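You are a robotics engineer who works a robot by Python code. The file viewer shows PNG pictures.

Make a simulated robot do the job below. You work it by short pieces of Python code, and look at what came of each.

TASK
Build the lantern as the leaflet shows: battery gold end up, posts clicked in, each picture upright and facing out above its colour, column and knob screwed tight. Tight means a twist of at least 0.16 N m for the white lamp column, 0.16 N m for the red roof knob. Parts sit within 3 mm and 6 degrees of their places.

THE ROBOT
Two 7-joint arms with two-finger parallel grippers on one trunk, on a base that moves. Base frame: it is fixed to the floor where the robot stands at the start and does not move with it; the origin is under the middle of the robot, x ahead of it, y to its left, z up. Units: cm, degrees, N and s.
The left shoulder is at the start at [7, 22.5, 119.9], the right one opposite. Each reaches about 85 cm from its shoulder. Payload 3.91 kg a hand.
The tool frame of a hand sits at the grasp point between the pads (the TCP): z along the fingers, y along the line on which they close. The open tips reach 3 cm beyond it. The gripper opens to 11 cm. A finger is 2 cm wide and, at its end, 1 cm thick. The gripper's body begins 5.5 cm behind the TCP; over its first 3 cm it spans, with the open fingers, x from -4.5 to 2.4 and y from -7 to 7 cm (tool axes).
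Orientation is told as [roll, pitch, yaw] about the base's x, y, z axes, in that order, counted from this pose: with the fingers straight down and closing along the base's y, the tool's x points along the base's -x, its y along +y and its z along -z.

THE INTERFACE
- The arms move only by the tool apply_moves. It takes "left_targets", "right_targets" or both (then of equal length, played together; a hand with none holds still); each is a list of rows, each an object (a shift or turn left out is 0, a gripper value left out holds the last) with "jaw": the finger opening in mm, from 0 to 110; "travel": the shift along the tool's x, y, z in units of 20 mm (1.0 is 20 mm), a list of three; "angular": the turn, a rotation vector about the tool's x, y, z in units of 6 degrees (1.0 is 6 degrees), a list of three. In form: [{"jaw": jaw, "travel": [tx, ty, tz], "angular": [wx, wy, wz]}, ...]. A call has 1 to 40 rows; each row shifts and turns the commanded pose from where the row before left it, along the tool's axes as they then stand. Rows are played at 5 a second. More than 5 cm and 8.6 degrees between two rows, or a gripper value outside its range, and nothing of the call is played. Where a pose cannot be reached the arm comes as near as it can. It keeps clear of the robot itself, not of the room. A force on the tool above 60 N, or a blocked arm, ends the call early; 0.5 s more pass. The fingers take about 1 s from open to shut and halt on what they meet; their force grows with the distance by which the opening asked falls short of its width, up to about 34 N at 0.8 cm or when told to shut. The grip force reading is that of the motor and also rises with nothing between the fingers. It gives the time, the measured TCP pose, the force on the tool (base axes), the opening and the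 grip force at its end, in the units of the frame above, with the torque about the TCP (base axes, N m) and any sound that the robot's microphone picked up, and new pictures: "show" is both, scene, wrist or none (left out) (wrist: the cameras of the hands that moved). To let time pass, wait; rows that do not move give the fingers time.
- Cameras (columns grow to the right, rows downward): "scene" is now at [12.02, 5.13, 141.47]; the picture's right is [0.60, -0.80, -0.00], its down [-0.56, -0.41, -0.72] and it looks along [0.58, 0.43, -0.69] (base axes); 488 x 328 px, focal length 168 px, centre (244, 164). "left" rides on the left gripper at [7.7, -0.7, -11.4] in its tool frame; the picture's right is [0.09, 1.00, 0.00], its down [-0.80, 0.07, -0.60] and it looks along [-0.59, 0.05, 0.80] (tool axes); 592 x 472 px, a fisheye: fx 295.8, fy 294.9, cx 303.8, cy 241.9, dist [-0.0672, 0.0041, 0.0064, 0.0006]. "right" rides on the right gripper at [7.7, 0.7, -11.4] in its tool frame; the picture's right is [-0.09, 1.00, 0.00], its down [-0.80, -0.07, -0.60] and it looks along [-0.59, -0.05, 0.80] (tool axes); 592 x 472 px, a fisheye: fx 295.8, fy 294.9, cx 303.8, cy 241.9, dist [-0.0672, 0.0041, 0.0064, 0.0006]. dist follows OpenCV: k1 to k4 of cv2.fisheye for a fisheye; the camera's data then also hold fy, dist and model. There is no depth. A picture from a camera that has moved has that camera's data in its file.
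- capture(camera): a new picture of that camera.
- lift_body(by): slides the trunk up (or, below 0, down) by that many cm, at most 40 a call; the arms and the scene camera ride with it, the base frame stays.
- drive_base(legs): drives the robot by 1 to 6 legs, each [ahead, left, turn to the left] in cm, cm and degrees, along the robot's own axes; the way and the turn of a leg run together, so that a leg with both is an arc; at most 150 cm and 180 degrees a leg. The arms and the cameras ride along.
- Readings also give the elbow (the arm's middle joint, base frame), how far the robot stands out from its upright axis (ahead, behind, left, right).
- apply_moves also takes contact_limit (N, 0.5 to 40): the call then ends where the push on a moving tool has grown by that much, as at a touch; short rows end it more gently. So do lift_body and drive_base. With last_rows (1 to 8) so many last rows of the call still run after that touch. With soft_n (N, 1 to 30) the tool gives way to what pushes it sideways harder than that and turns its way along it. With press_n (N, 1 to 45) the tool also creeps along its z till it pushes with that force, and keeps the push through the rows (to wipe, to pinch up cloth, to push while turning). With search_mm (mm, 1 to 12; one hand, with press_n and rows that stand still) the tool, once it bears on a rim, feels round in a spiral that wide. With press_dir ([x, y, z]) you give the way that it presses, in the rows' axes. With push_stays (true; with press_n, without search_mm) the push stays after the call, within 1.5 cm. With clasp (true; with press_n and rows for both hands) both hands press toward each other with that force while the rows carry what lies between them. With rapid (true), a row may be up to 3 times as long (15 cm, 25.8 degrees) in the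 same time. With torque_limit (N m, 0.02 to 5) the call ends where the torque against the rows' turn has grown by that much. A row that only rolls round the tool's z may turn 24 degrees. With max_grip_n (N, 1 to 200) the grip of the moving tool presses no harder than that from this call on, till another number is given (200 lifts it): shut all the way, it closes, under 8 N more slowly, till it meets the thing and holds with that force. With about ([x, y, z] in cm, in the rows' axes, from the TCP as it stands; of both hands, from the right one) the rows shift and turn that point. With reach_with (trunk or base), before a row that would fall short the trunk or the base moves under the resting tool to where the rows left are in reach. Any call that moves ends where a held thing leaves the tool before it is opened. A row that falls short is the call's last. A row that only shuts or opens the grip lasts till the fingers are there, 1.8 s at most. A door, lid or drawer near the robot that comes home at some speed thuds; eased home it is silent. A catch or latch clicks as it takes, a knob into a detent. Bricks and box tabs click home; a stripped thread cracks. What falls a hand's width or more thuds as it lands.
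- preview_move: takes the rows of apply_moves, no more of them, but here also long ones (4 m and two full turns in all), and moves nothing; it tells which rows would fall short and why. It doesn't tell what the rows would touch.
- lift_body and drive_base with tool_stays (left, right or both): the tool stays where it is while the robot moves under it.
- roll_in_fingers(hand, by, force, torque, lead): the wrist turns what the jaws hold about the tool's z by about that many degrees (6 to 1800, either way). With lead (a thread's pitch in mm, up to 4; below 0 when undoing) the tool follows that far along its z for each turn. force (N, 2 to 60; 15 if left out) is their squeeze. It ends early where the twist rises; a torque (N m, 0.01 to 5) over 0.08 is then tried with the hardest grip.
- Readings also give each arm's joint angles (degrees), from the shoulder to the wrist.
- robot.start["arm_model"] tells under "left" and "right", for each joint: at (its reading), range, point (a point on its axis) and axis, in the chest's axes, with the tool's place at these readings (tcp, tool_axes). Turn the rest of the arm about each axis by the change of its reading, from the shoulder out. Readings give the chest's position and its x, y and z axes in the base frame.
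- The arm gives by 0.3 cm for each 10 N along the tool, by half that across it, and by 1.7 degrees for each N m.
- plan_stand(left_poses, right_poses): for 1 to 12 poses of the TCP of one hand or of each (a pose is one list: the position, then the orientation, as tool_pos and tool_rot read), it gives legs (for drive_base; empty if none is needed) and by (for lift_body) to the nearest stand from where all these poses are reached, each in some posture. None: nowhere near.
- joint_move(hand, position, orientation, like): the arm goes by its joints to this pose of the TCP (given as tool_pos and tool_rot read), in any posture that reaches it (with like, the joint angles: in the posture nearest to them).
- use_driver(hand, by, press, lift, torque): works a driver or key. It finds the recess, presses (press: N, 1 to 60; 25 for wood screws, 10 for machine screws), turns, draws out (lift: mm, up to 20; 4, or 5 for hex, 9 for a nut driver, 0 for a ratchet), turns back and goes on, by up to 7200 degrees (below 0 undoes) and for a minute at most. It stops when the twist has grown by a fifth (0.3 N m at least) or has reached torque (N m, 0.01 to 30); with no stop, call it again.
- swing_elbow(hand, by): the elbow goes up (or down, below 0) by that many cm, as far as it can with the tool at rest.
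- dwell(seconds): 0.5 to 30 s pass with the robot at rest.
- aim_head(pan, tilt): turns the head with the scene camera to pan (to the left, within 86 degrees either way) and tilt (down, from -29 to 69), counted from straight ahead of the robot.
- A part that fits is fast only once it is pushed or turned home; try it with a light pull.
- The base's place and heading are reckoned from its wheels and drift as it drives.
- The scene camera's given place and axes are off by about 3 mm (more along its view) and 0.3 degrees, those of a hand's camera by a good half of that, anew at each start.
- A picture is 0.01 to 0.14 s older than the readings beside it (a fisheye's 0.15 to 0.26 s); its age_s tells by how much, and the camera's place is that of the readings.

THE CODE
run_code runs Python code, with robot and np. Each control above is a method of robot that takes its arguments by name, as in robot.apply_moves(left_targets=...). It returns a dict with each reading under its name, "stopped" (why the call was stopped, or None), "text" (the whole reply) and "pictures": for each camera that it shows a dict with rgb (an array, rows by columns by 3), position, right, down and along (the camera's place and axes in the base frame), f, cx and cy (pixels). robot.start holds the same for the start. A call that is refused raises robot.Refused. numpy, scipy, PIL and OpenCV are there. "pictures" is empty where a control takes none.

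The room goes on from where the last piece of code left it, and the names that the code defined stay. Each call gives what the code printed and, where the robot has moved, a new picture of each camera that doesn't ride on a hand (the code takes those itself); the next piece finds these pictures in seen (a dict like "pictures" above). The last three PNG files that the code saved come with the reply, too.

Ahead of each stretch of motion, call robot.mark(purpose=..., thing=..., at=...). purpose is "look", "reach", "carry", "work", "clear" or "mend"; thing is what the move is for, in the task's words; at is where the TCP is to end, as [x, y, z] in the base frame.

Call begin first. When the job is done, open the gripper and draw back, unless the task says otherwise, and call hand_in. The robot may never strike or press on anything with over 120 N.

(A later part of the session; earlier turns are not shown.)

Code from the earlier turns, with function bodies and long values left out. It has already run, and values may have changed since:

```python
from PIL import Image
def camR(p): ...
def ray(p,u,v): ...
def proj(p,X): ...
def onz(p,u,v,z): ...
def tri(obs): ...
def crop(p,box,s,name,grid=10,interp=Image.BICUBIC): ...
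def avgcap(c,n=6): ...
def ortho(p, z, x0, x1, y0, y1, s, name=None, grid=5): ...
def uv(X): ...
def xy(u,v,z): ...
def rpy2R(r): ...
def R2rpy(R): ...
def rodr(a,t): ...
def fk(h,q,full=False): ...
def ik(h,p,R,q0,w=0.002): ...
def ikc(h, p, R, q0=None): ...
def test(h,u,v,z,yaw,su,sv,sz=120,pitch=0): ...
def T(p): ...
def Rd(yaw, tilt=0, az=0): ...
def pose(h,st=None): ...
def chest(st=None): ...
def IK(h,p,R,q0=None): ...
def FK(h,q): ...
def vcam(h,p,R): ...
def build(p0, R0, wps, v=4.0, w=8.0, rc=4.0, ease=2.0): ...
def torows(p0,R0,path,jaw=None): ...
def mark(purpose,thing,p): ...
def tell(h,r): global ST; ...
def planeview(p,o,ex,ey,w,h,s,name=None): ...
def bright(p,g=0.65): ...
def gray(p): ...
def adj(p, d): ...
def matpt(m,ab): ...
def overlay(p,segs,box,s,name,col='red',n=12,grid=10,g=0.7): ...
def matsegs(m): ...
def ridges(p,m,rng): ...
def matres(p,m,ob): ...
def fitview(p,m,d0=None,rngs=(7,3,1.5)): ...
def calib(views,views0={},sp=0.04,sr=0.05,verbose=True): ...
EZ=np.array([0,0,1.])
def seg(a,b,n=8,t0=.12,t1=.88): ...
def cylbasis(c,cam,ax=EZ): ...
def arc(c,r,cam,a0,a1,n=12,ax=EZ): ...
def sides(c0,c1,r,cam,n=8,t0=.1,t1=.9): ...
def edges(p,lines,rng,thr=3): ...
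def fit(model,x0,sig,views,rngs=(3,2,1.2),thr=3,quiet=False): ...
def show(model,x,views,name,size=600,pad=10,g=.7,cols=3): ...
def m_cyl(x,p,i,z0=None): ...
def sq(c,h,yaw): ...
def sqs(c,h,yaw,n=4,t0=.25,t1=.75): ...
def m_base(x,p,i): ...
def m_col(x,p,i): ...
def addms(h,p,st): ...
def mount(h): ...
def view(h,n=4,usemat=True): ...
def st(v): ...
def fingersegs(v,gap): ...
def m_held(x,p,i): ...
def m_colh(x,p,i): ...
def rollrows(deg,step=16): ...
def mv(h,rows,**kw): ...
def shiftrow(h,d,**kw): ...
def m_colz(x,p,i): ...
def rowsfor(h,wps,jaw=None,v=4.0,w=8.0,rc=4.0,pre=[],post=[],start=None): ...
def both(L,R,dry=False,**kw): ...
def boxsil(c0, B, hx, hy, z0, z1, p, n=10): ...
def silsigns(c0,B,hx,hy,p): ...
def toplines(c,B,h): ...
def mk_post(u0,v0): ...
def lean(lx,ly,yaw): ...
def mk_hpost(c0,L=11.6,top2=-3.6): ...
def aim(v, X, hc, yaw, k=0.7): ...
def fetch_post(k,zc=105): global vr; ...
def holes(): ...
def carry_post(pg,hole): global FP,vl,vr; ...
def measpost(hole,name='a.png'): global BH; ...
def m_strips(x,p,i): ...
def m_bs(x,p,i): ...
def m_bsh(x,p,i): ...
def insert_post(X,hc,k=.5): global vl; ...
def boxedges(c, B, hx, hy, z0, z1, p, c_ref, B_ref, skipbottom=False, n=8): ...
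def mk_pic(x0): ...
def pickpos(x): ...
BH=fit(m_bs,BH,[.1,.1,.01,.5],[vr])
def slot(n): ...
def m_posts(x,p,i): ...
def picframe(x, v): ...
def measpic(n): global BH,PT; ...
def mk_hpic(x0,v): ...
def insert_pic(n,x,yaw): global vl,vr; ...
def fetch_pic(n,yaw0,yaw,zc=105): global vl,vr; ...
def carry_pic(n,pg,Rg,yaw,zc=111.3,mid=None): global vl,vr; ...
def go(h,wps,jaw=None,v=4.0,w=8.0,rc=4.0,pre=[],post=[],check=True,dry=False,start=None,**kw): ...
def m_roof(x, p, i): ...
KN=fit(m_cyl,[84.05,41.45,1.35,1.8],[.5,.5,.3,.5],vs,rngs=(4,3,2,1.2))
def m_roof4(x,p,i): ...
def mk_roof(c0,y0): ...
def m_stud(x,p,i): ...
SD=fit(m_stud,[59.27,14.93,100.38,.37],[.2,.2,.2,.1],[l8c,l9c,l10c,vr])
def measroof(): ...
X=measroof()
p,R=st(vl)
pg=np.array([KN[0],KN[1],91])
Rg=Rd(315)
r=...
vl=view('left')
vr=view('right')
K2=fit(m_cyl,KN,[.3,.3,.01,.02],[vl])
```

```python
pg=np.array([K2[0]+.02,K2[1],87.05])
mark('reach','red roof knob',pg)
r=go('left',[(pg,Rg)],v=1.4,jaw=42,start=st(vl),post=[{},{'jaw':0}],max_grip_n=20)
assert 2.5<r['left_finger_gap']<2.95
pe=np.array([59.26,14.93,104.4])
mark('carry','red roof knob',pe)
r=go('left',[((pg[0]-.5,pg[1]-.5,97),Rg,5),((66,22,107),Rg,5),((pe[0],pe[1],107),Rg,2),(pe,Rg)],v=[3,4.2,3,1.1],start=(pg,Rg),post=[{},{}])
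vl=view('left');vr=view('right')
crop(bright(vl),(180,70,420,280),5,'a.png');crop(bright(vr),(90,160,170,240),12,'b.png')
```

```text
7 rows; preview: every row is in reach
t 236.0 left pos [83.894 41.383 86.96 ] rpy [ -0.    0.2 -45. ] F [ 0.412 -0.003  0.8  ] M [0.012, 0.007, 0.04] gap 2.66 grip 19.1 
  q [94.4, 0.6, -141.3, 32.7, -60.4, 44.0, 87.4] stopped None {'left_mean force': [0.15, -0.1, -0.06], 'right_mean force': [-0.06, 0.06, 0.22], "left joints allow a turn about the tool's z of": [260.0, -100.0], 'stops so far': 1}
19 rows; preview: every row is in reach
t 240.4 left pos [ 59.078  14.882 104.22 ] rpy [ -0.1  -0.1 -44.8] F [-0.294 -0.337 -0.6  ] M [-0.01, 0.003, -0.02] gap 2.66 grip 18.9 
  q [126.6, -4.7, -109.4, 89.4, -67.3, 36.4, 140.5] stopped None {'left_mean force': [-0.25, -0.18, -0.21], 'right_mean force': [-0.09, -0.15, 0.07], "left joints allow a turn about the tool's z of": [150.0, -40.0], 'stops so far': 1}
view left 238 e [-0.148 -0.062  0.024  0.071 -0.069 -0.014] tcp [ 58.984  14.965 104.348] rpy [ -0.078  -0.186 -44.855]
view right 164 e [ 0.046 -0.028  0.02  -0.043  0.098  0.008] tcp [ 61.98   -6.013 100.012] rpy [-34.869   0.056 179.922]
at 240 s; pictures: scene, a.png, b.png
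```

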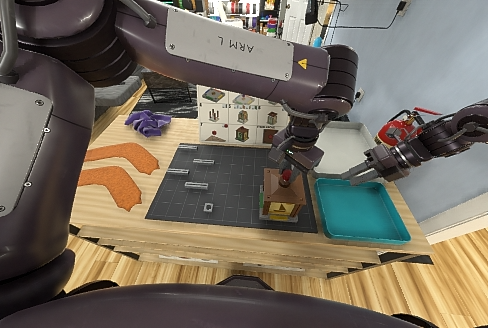

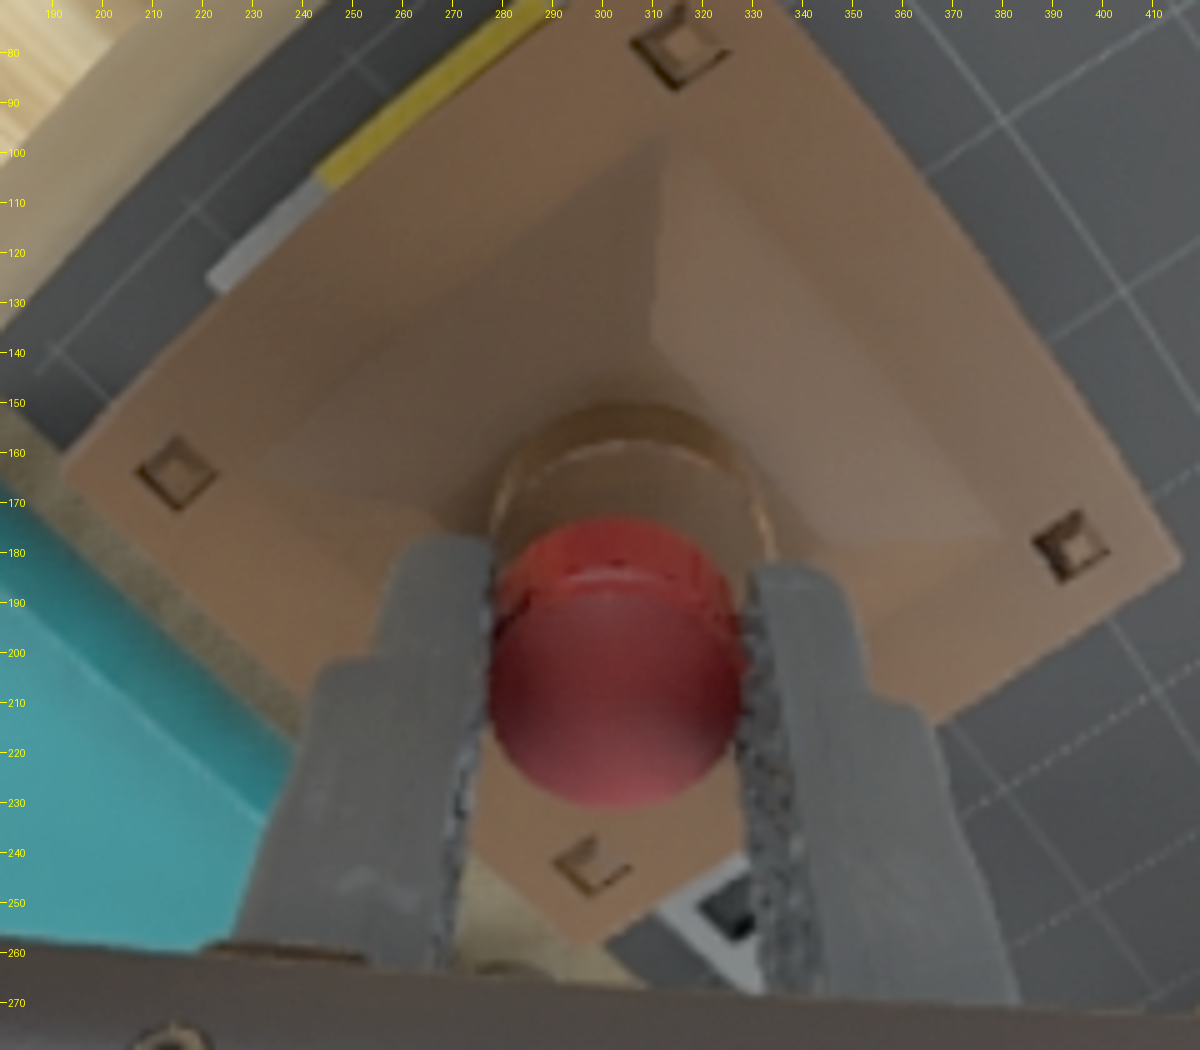

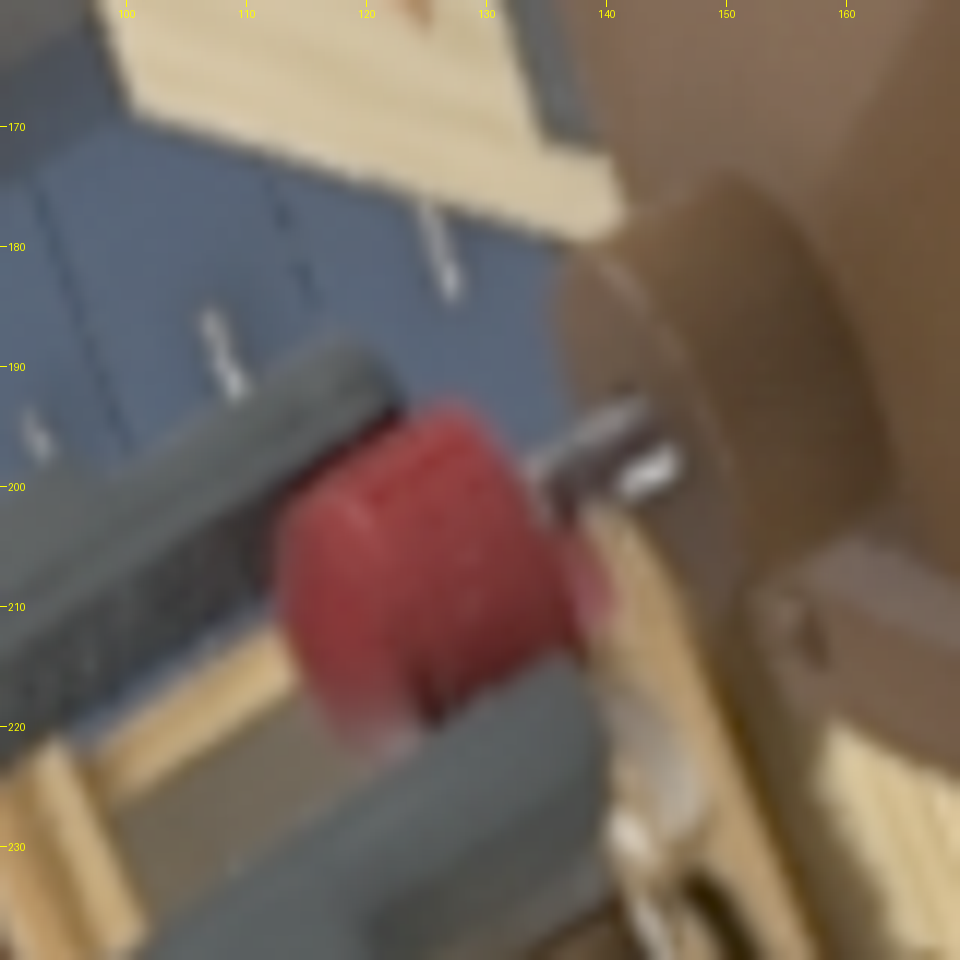

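```python
def m_knob(x,p,i):
    ax=np.array([x[3],x[4],1.]);ax/=np.linalg.norm(ax);c=lambda z:x[:3]+ax*z
    if i==0: return [arc(c(0),1.39,p,-70,70,16,ax=ax),arc(c(1.68),1.39,p,115,245,16,ax=ax)]
    return [arc(c(0),1.39,p,-15,80,14,ax=ax),arc(c(1.45),1.39,p,-40,70,10,ax=ax)]+sides(c(0),c(1.4),1.39,p,6,.2,.8)
KH=fit(m_knob,[*(vl['tcp']+vl['R']@[0,0,3.33]),0,0],[.3,.3,.15,.01,.01],[vl,vr],rngs=(4,3,2,1.2));show(m_knob,KH,[vl,vr],'a.png',size=600)
m=mk_roof(np.array([59.27,14.9,96.67]),0);RX=fit(m,[59.27,14.9,96.67,0.05],[.2,.2,.03,1],[vl,vr]);show(m,RX,[vl,vr],'b.png',size=800)
SD2=fit(m_stud,SD,[.1,.01,.1,.02],[vr])
print('in tool',vl['R'].T@(KH[:3]-vl['tcp']),'roof-knob',RX[:3]-KH[:3])
```

```text
fit [ 59.066  14.821 100.917  -0.007  -0.001] 
  sd [0.011 0.011 0.013 0.009 0.009] [(32, 0.44), (22, 0.39)]
fit [59.336 14.922 96.652  0.133] 
  sd [0.006 0.006 0.007 0.068] [(89, 0.52), (88, 0.56)]
fit [ 59.212  14.918 100.256   0.398] 
  sd [0.017 0.01  0.028 0.013] [(20, 0.43)]
in tool [-0.148 -0.04   3.431] roof-knob [ 0.27   0.101 -4.265]
at 240 s; pictures: a.png, b.png
```

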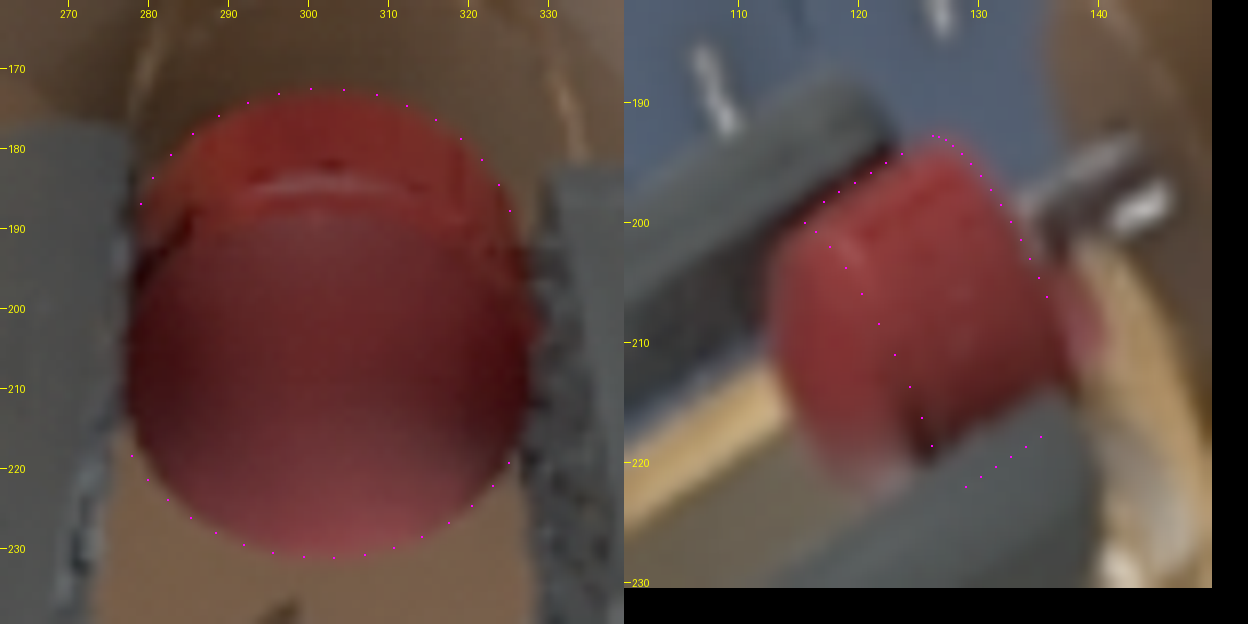

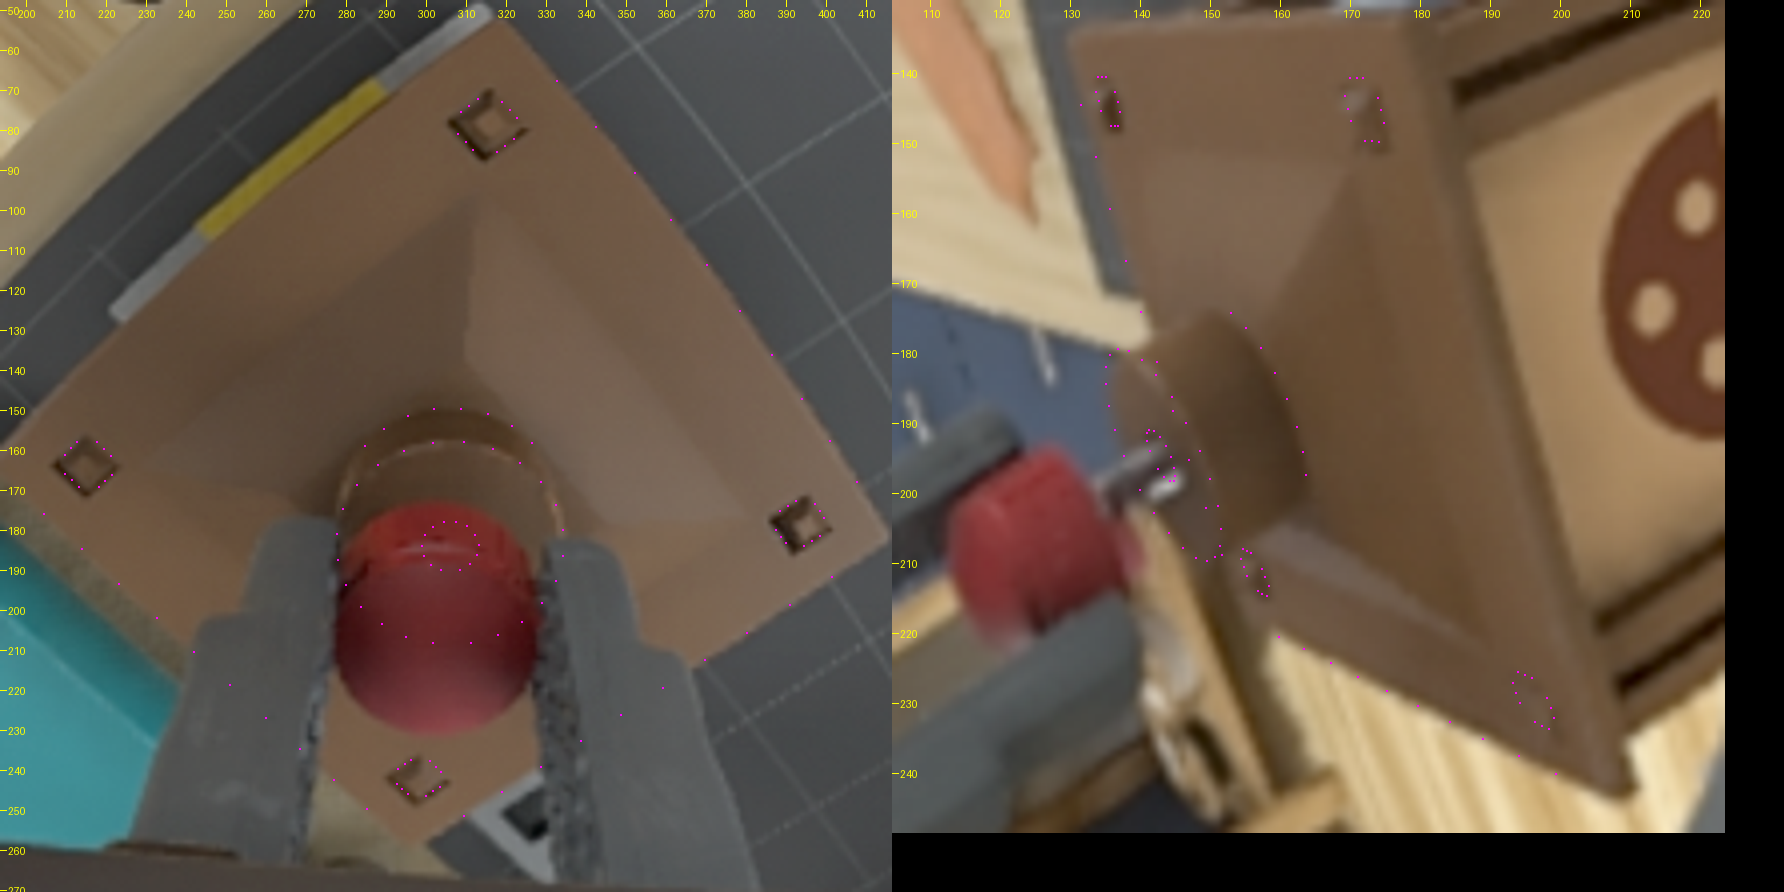

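```python
KT=vl['R'].T@(KH[:3]-vl['tcp']);Rg=Rd(315)
pg=np.array([59.275,14.93,99.25])-Rg@KT
mark('carry','red roof knob',pg+[0,0,.5])
r=go('left',[(pg+[0,0,1.45],Rg,.15),(pg,Rg)],v=.2,start=st(vl),contact_limit=3.5)
print('over seat',r['left_tool_pos'][2]-pg[2])
vl=view('left');vr=view('right')
KH=fit(m_knob,[*(vl['tcp']+vl['R']@KT),0,0],[.3,.3,.15,.01,.01],[vl,vr]);show(m_knob,KH,[vl,vr],'a.png',size=700,pad=25)
```

```text
11 rows; preview: every row is in reach
t 242.2 left pos [ 59.251  14.992 103.71 ] rpy [  0.   -0.1 -44.8] F [-0.122 -0.072  0.1  ] M [0.037, 0.022, 0.0] gap 2.66 grip 19.3 
  q [126.0, -4.7, -109.8, 89.2, -67.1, 35.8, 140.3] stopped stopped in row 7 (left hand): the force on the tool changed by as much as was asked; the commanded pose now lies on the row's line, as far along as the tool got {"left joints allow a turn about the tool's z of": [140.0, -40.0], 'stops so far': 1, 'stopped in row 7 (left hand)': "the force on the tool changed by as much as was asked; the commanded pose now lies on the row's line, as far along as the tool got"}
over seat 1.0287193042344853
view left 240 e [ 0.007 -0.064  0.012  0.019 -0.06  -0.07 ] tcp [ 59.297  14.992 103.799] rpy [  0.05   -0.04  -44.831]
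view right 159 e [ 0.057 -0.041  0.011 -0.02   0.116  0.017] tcp [61.99  -6.015 99.991] rpy [-34.838   0.06  179.921]
fit [ 59.37   14.883 100.416  -0.011   0.006] 
  sd [0.012 0.011 0.012 0.009 0.009] [(31, 0.44), (20, 0.15)]
at 242 s; pictures: scene, a.png
```

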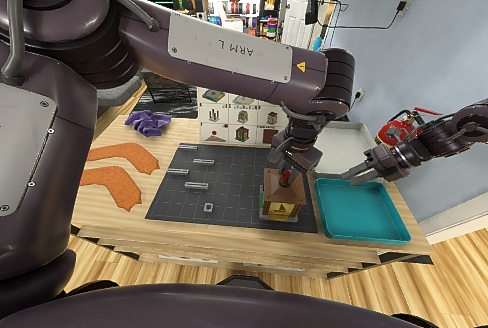

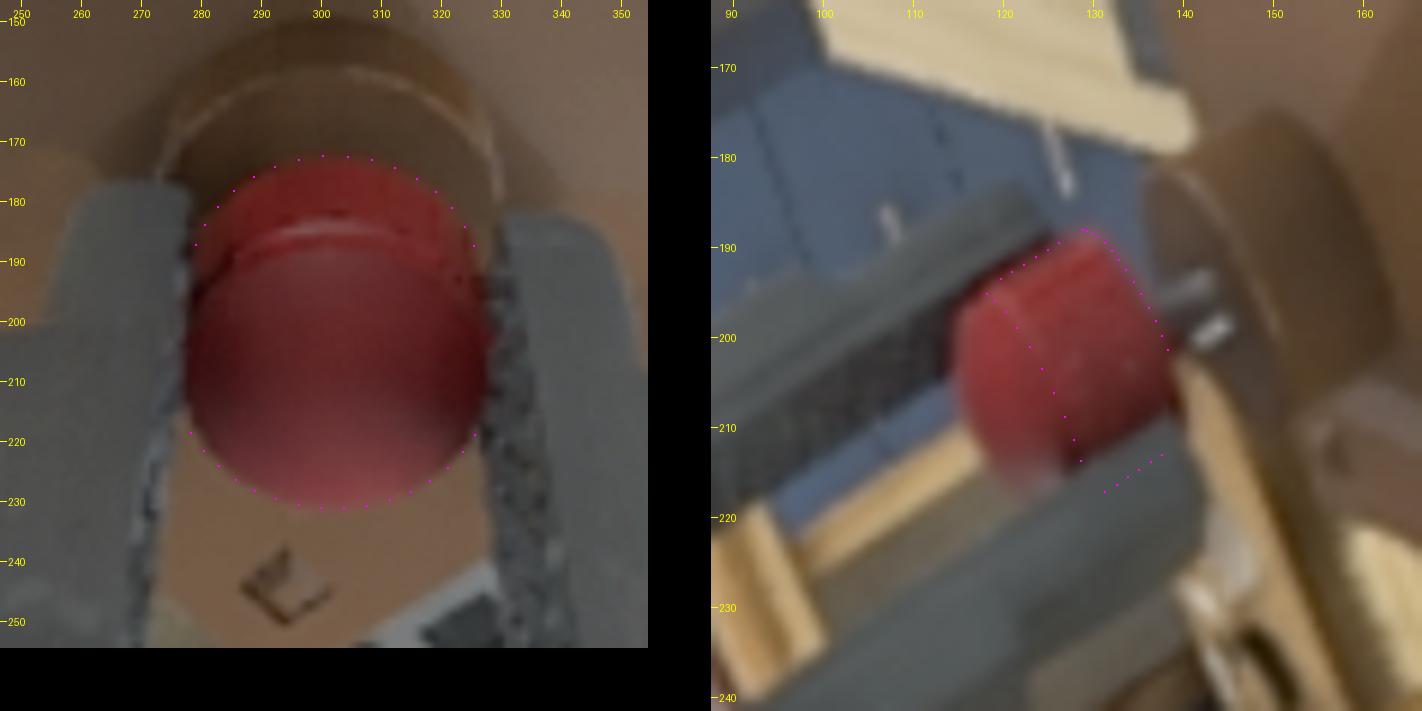

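```python
RX=fit(m,[59.27,14.9,96.67,0.05],[.2,.2,.03,1],[vl])
p=vl['tcp']+[-.1,.04,0]
mark('carry','red roof knob',p-[0,0,.6])
r=go('left',[(p,vl['R'],.02),(p-[0,0,1.1],vl['R'])],v=[.05,.15],start=st(vl),contact_limit=3.5)
vl=view('left');vr=view('right')
KH=fit(m_knob,[*(vl['tcp']+vl['R']@KT),0,0],[.3,.3,.15,.01,.01],[vl,vr]);show(m_knob,KH,[vl,vr],'a.png',size=700,pad=25)
```

```text
fit [59.259 14.878 96.698  0.052] 
  sd [0.007 0.006 0.014 0.066] [(100, 0.51)]
12 rows; preview: every row is in reach
t 243.9 left pos [ 59.198  14.985 103.69 ] rpy [  0.   -0.1 -44.8] F [-0.865  1.05   0.   ] M [0.003, 0.01, -0.01] gap 2.66 grip 19.1 
  q [125.9, -4.7, -109.7, 89.3, -67.2, 35.7, 140.3] stopped stopped in row 6 (left hand): the force on the tool changed by as much as was asked; the commanded pose now lies on the row's line, as far along as the tool got {"left joints allow a turn about the tool's z of": [140.0, -40.0], 'stops so far': 1, 'stopped in row 6 (left hand)': "the force on the tool changed by as much as was asked; the commanded pose now lies on the row's line, as far along as the tool got"}
view left 235 e [ 0.021 -0.099  0.034  0.088 -0.055 -0.052] tcp [ 59.237  15.02  103.724] rpy [  0.052   0.003 -44.849]
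view right 163 e [ 0.062 -0.045  0.022 -0.03   0.121  0.02 ] tcp [61.987 -6.014 99.997] rpy [-34.823   0.063 179.922]
fit [ 59.303  14.905 100.339  -0.013   0.003] 
  sd [0.012 0.011 0.012 0.009 0.009] [(31, 0.48), (24, 0.24)]
at 244 s; pictures: scene, a.png
```

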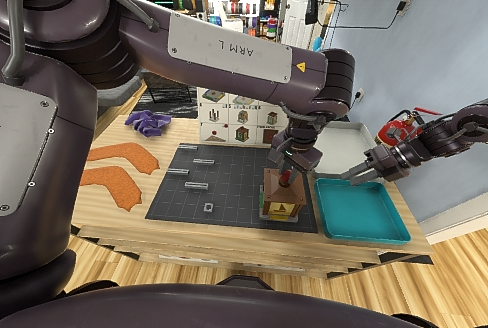

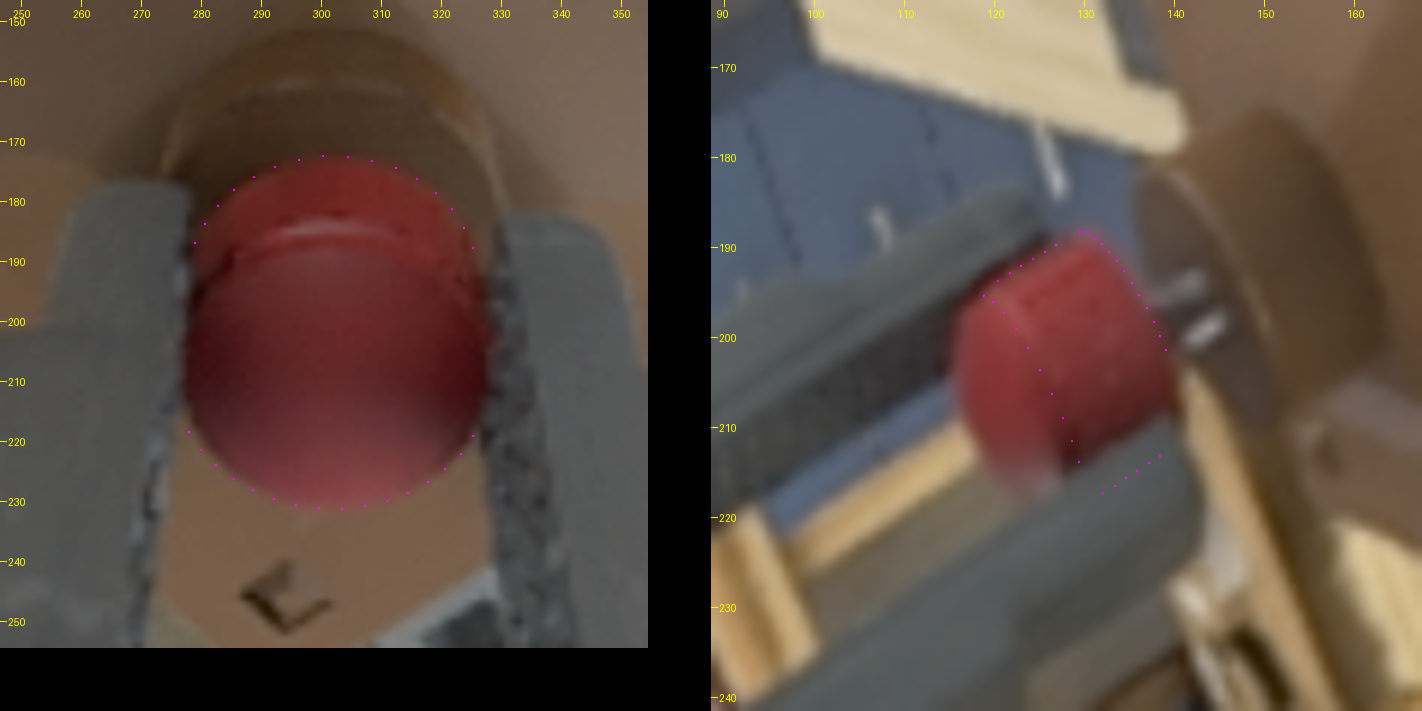

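```python
mark('work','red roof knob',vl['tcp']-[0,0,.5])
r=mv('left',[{}]*5,press_n=6,search_mm=2)
vl=view('left');vr=view('right')
KH=fit(m_knob,[*(vl['tcp']+vl['R']@KT),0,0],[.3,.3,.15,.01,.01],[vl,vr]);show(m_knob,KH,[vl,vr],'a.png',size=700,pad=25)
```

```text
t 246.4 left pos [ 59.018  15.011 103.   ] rpy [  0.1   0.1 -44.8] F [-0.553  0.659 -1.6  ] M [-0.017, 0.015, 0.01] gap 2.68 grip 19.2 
  q [125.0, -4.7, -109.9, 89.5, -67.1, 34.8, 140.5] stopped stopped in row 5 (left hand): it sank and bears again, or is held from two sides; the commanded pose is now the measured one {'left_mean force': [-0.94, 0.74, 3.22], 'right_mean force': [-0.13, 0.04, 0.08], "left joints allow a turn about the tool's z of": [140.0, -30.0], 'the left tool went since the first touch': [-0.08, 0.05, -0.71], 'stops so far': 1, 'stopped in row 5 (left hand)': 'it sank and bears again, or is held from two sides; the commanded pose is now the measured one'}
view left 235 e [-0.071 -0.074 -0.062  0.001 -0.055 -0.032] tcp [ 59.218  15.037 103.078] rpy [  0.024   0.141 -44.844]
view right 159 e [ 0.069 -0.011  0.028 -0.051  0.111 -0.001] tcp [ 61.974  -6.022 100.002] rpy [-34.844   0.039 179.937]
fit [59.293 14.919 99.635 -0.007 -0.001] 
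  sd [0.011 0.011 0.012 0.009 0.009] [(31, 0.35), (24, 0.33)]
at 246 s; pictures: scene, a.png
```

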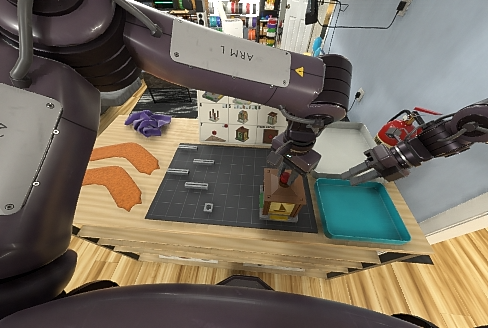

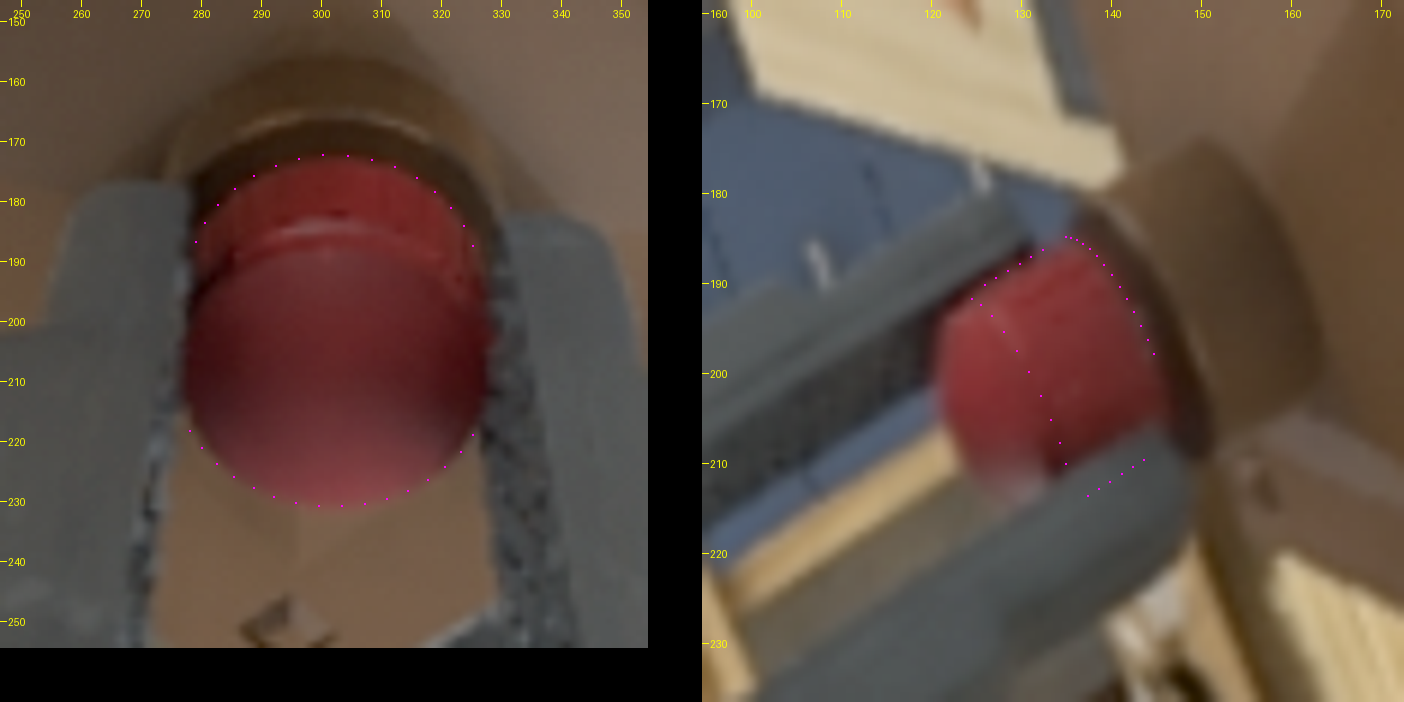

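```python
mark('work','red roof knob',vl['tcp']-[0,0,.1])
r=mv('left',rollrows(160,12)+[{},{}],press_n=4,torque_limit=0.1,about=[-.13,-.03,0])
vl=view('left');vr=view('right')
def m_kn2(x,p,i):
    c=lambda z:np.array([x[0],x[1],x[2]+z])
    return [arc(c(0),1.39,p,-70,70,16),arc(c(1.68),1.39,p,115,245,16)]
KZ=fit(m_kn2,[59.27,14.93,99.55],[.01,.01,.3],[vl]);show(m_kn2,KZ,[vl,vr],'a.png',size=700,pad=25)
```

```text
t 250.0 left pos [ 59.322  14.788 102.96 ] rpy [  0.    0.1 155.2] F [-0.093  0.437  3.7  ] M [0.032, 0.043, -0.03] gap 2.68 grip 19.5 
  q [142.8, -12.4, -129.2, 94.6, -32.0, 47.0, -0.8] stopped None {'left_mean force': [-0.31, 0.72, 3.41], 'right_mean force': [0.16, 0.04, -0.28], "left joints allow a turn about the tool's z of": [0.0, -200.0], 'stops so far': 1}
view left 262 e [-0.043  0.04   0.066  0.021  0.055 -0.035] tcp [ 59.391  14.808 103.023] rpy [  0.005   0.129 155.292]
view right 163 e [ 0.054 -0.022  0.017 -0.047  0.095  0.007] tcp [ 61.973  -6.012 100.021] rpy [-34.856   0.056 179.92 ]
fit [59.261 14.919 99.558] 
  sd [0.009 0.007 0.019] [(30, 0.37)]
at 250 s; pictures: scene, a.png
```

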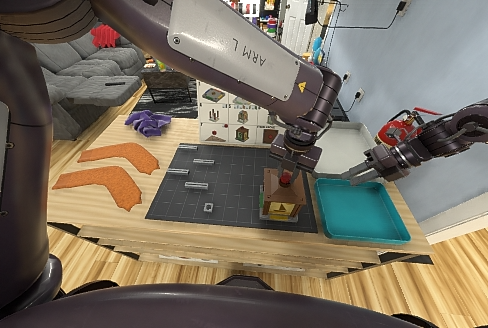

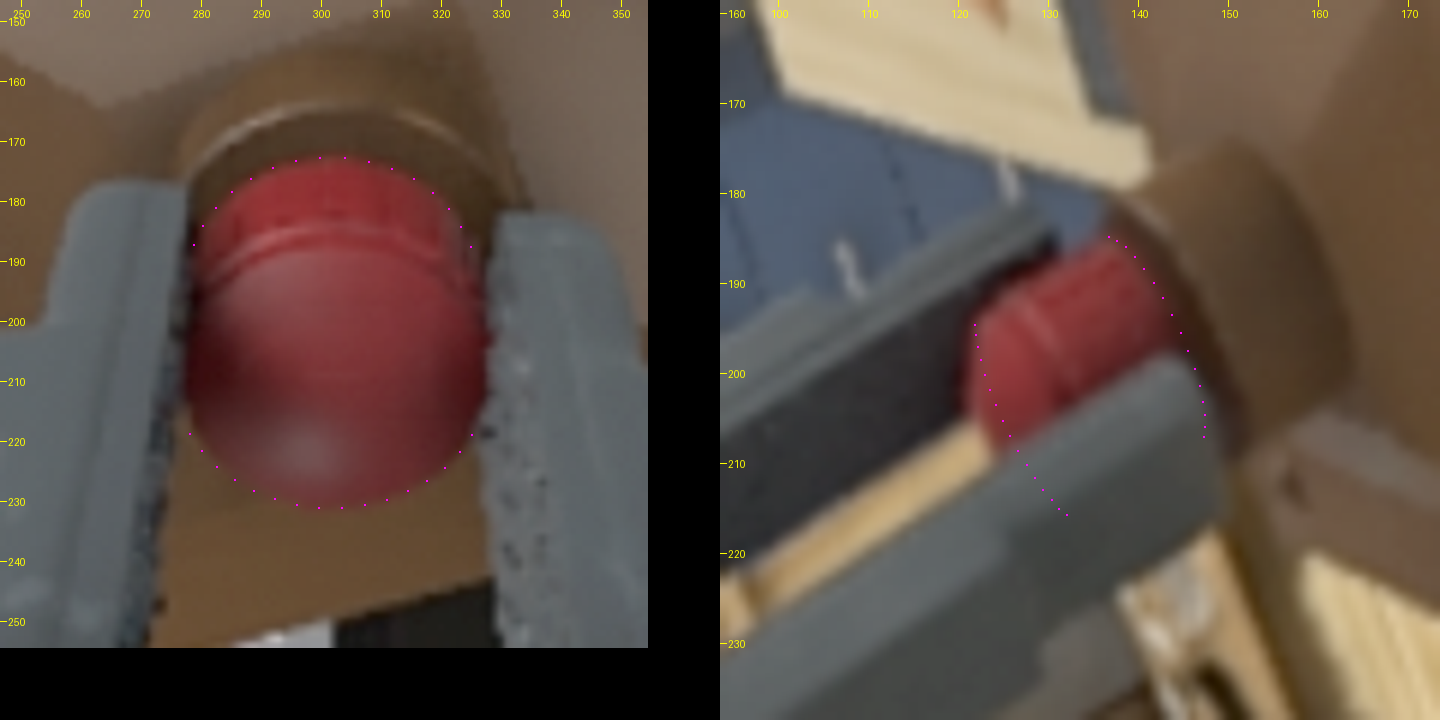

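```python
def back(deg,d):
    # open, roll back and shift by d (table axes) on the way
    p,R=pose('left');rows=rollrows(-deg,22);out=[{'jaw':37,'travel':[float(x) for x in R.T@np.array([0,0,d[2]])/2]}]
    for x in rows: out.append(x);R=R@rodr(EZ,np.radians(x['angular'][2]*6))
    return out,R
def stroke(deg=170):
    global vl,vr,KZ
    d=np.array([59.27,14.93,KZ[2]+3.38])-vl['tcp']+[0,0,.15]
    mark('work','red roof knob',(59.27,14.93,KZ[2]+3.3))
    rows,R=back(deg,d)
    rows.append({'travel':[float(x) for x in R.T@np.array([d[0],d[1],0])/2]})
    r=mv('left',rows)
    r=mv('left',[{'jaw':0}]+rollrows(deg,9.5)+[{},{}],press_n=4,torque_limit=0.1)
    vl=view('left');vr=view('right')
    KZ=fit(m_kn2,[59.27,14.93,KZ[2]-.07],[.01,.01,.3],[vl]);show(m_kn2,KZ,[vl,vr],'a.png',size=700,pad=25)
    return r
for k in range(2):
    r=stroke()
    if r['stopped'] or abs(r['left_moment'][2])>.07: break
```

```text
t 253.1 left pos [ 59.136  14.908 102.84 ] rpy [  0.3   0.  -34.8] F [ 0.262 -0.584 -0.4  ] M [-0.037, -0.022, -0.02] gap 3.67 grip 0.1 
  q [122.8, -4.5, -108.1, 88.8, -69.7, 32.8, 149.2] stopped None {"left joints allow a turn about the tool's z of": [160.0, -30.0], 'stops so far': 1}
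t 258.7 left pos [ 59.289  14.9   102.66 ] rpy [ -0.1   0.1 155.6] F [ 1.858 -1.204  3.4  ] M [0.039, -0.01, 0.0] gap 2.55 grip 19.5 
  q [141.6, -11.7, -128.1, 94.8, -34.3, 45.9, -1.7] stopped None {'left_mean force': [2.61, -1.39, 4.34], 'right_mean force': [-0.06, 0.21, 0.1], "left joints allow a turn about the tool's z of": [10.0, -190.0], 'stops so far': 1}
view left 261 e [-0.027 -0.096  0.001  0.119 -0.023 -0.005] tcp [ 59.302  14.887 102.825] rpy [  0.031   0.133 155.521]
view right 165 e [ 0.05  -0.021  0.017 -0.047  0.104  0.01 ] tcp [ 61.986  -6.026 100.005] rpy [-34.855   0.045 179.934]
fit [59.263 14.93  99.563] 
  sd [0.009 0.007 0.019] [(30, 0.27)]
t 261.4 left pos [ 59.271  15.07  102.86 ] rpy [  0.1   0.  -34.7] F [0.122 0.072 0.2  ] M [0.053, 0.007, 0.02] gap 3.7 grip 0.0 
  q [121.9, -4.3, -107.3, 88.5, -70.9, 32.1, 148.8] stopped None {"left joints allow a turn about the tool's z of": [160.0, -20.0], 'stops so far': 1}
t 266.9 left pos [ 59.318  14.934 102.83 ] rpy [  0.1   0.2 155.5] F [ 1.833 -1.3    3.7  ] M [-0.068, 0.018, 0.08] gap 2.63 grip 18.3 
  q [140.7, -10.9, -127.1, 94.8, -36.2, 45.3, -2.9] stopped None {'left_mean force': [2.11, -1.68, 3.66], 'right_mean force': [-0.19, -0.03, -0.27], "left joints allow a turn about the tool's z of": [20.0, -200.0], 'stops so far': 1}
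view left 261 e [-0.052  0.017  0.046 -0.034  0.037 -0.123] tcp [ 59.24   14.915 102.851] rpy [  0.206   0.258 155.629]
view right 164 e [ 0.045 -0.022  0.016 -0.048  0.098 -0.002] tcp [ 61.975  -6.036 100.01 ] rpy [-34.872   0.051 179.926]
fit [59.26  14.93  99.505] 
  sd [0.009 0.007 0.019] [(31, 0.4)]
at 267 s; pictures: scene, a.png
```

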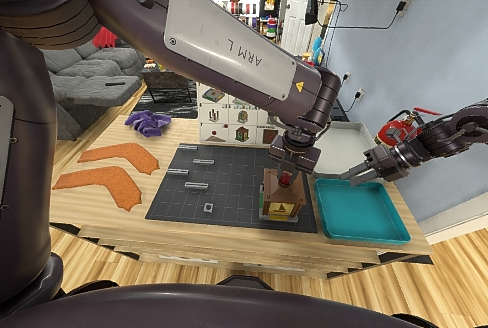

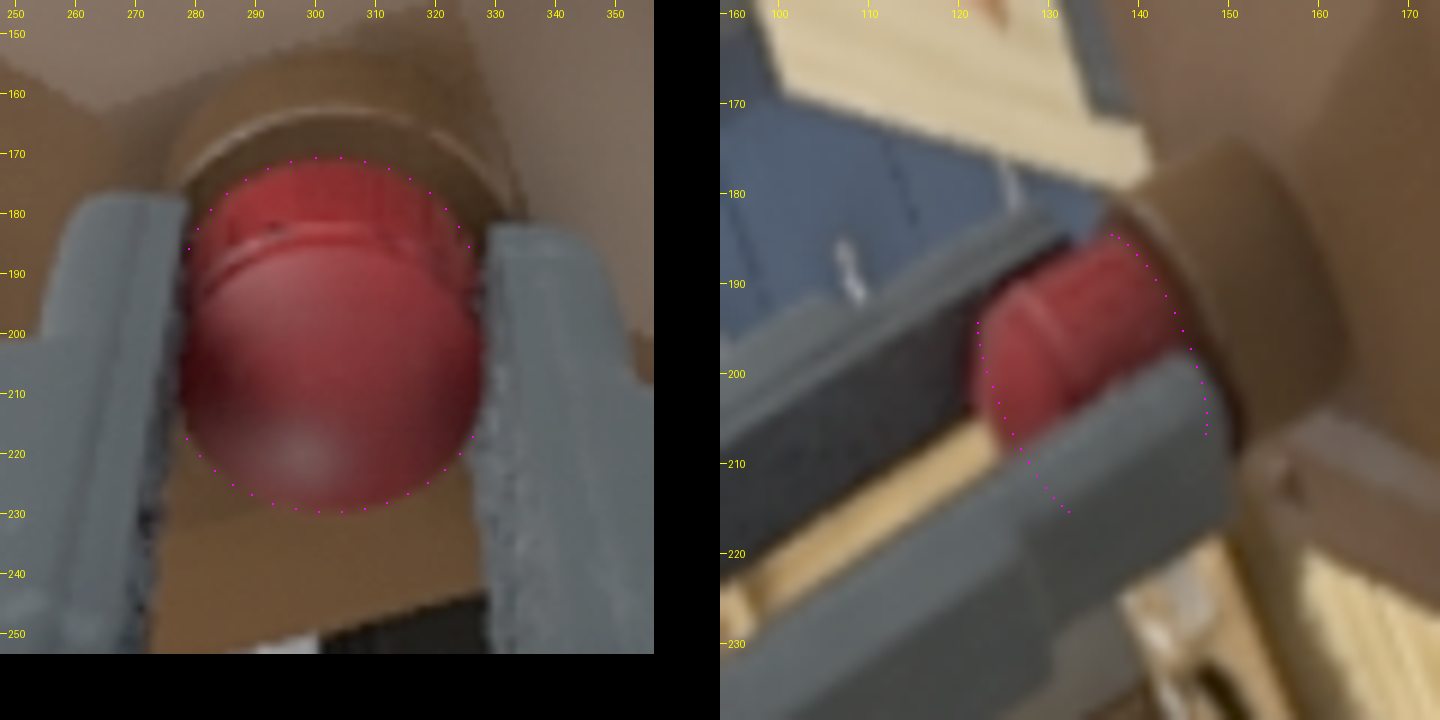

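```python
def m_kn3(x,p,i):
    c=lambda z:np.array([x[0],x[1],x[2]+z])
    if i==0: return m_kn2(x,p,0)
    return [arc(c(0),1.39,p,10,80,10),arc(c(2.0),1.0,p,120,200,8)]
K3=fit(m_kn3,KZ,[.1,.1,.3],[vl,vr]);kr_prev=vr
r=stroke()
K3=fit(m_kn3,KZ,[.1,.1,.3],[vl,vr])
a=crop(bright(kr_prev),(110,165,170,225),12,'b.png');b=crop(bright(vr),(110,165,170,225),12,'b.png');o=Image.new('RGB',(1440,720));o.paste(a,(0,0));o.paste(b,(720,0));o.save('b.png')
```

```text
fit [59.235 14.936 99.472] 
  sd [0.011 0.009 0.015] [(31, 0.33), (18, 0.18)]
t 269.4 left pos [ 59.273  15.038 102.81 ] rpy [  0.1   0.1 -34.3] F [ 0.553 -0.659  0.   ] M [0.044, 0.009, 0.05] gap 3.73 grip 0.1 
  q [120.4, -4.1, -105.9, 87.8, -73.0, 30.9, 147.9] stopped None {"left joints allow a turn about the tool's z of": [170.0, -20.0], 'stops so far': 1}
t 275.0 left pos [ 59.288  15.055 102.63 ] rpy [  0.2   0.2 155.5] F [-0.87  -2.564  4.4  ] M [-0.002, 0.032, -0.01] gap 2.69 grip 18.6 
  q [139.0, -10.1, -125.5, 94.3, -39.7, 44.4, -4.8] stopped None {'left_mean force': [0.17, -1.9, 4.14], 'right_mean force': [0.18, -0.1, 0.1], "left joints allow a turn about the tool's z of": [30.0, -200.0], 'stops so far': 1}
view left 262 e [ 0.075  0.005 -0.041  0.02   0.069 -0.013] tcp [ 59.269  14.933 102.742] rpy [  0.208   0.274 155.646]
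view right 166 e [ 0.099 -0.015 -0.002 -0.037  0.105  0.009] tcp [ 61.949  -6.064 100.025] rpy [-34.851   0.095 179.926]
fit [59.266 14.939 99.401] 
  sd [0.009 0.007 0.019] [(32, 0.31)]
fit [59.268 14.948 99.411] 
  sd [0.012 0.009 0.02 ] [(32, 0.34), (12, 0.47)]
at 275 s; pictures: scene, a.png, b.png
```

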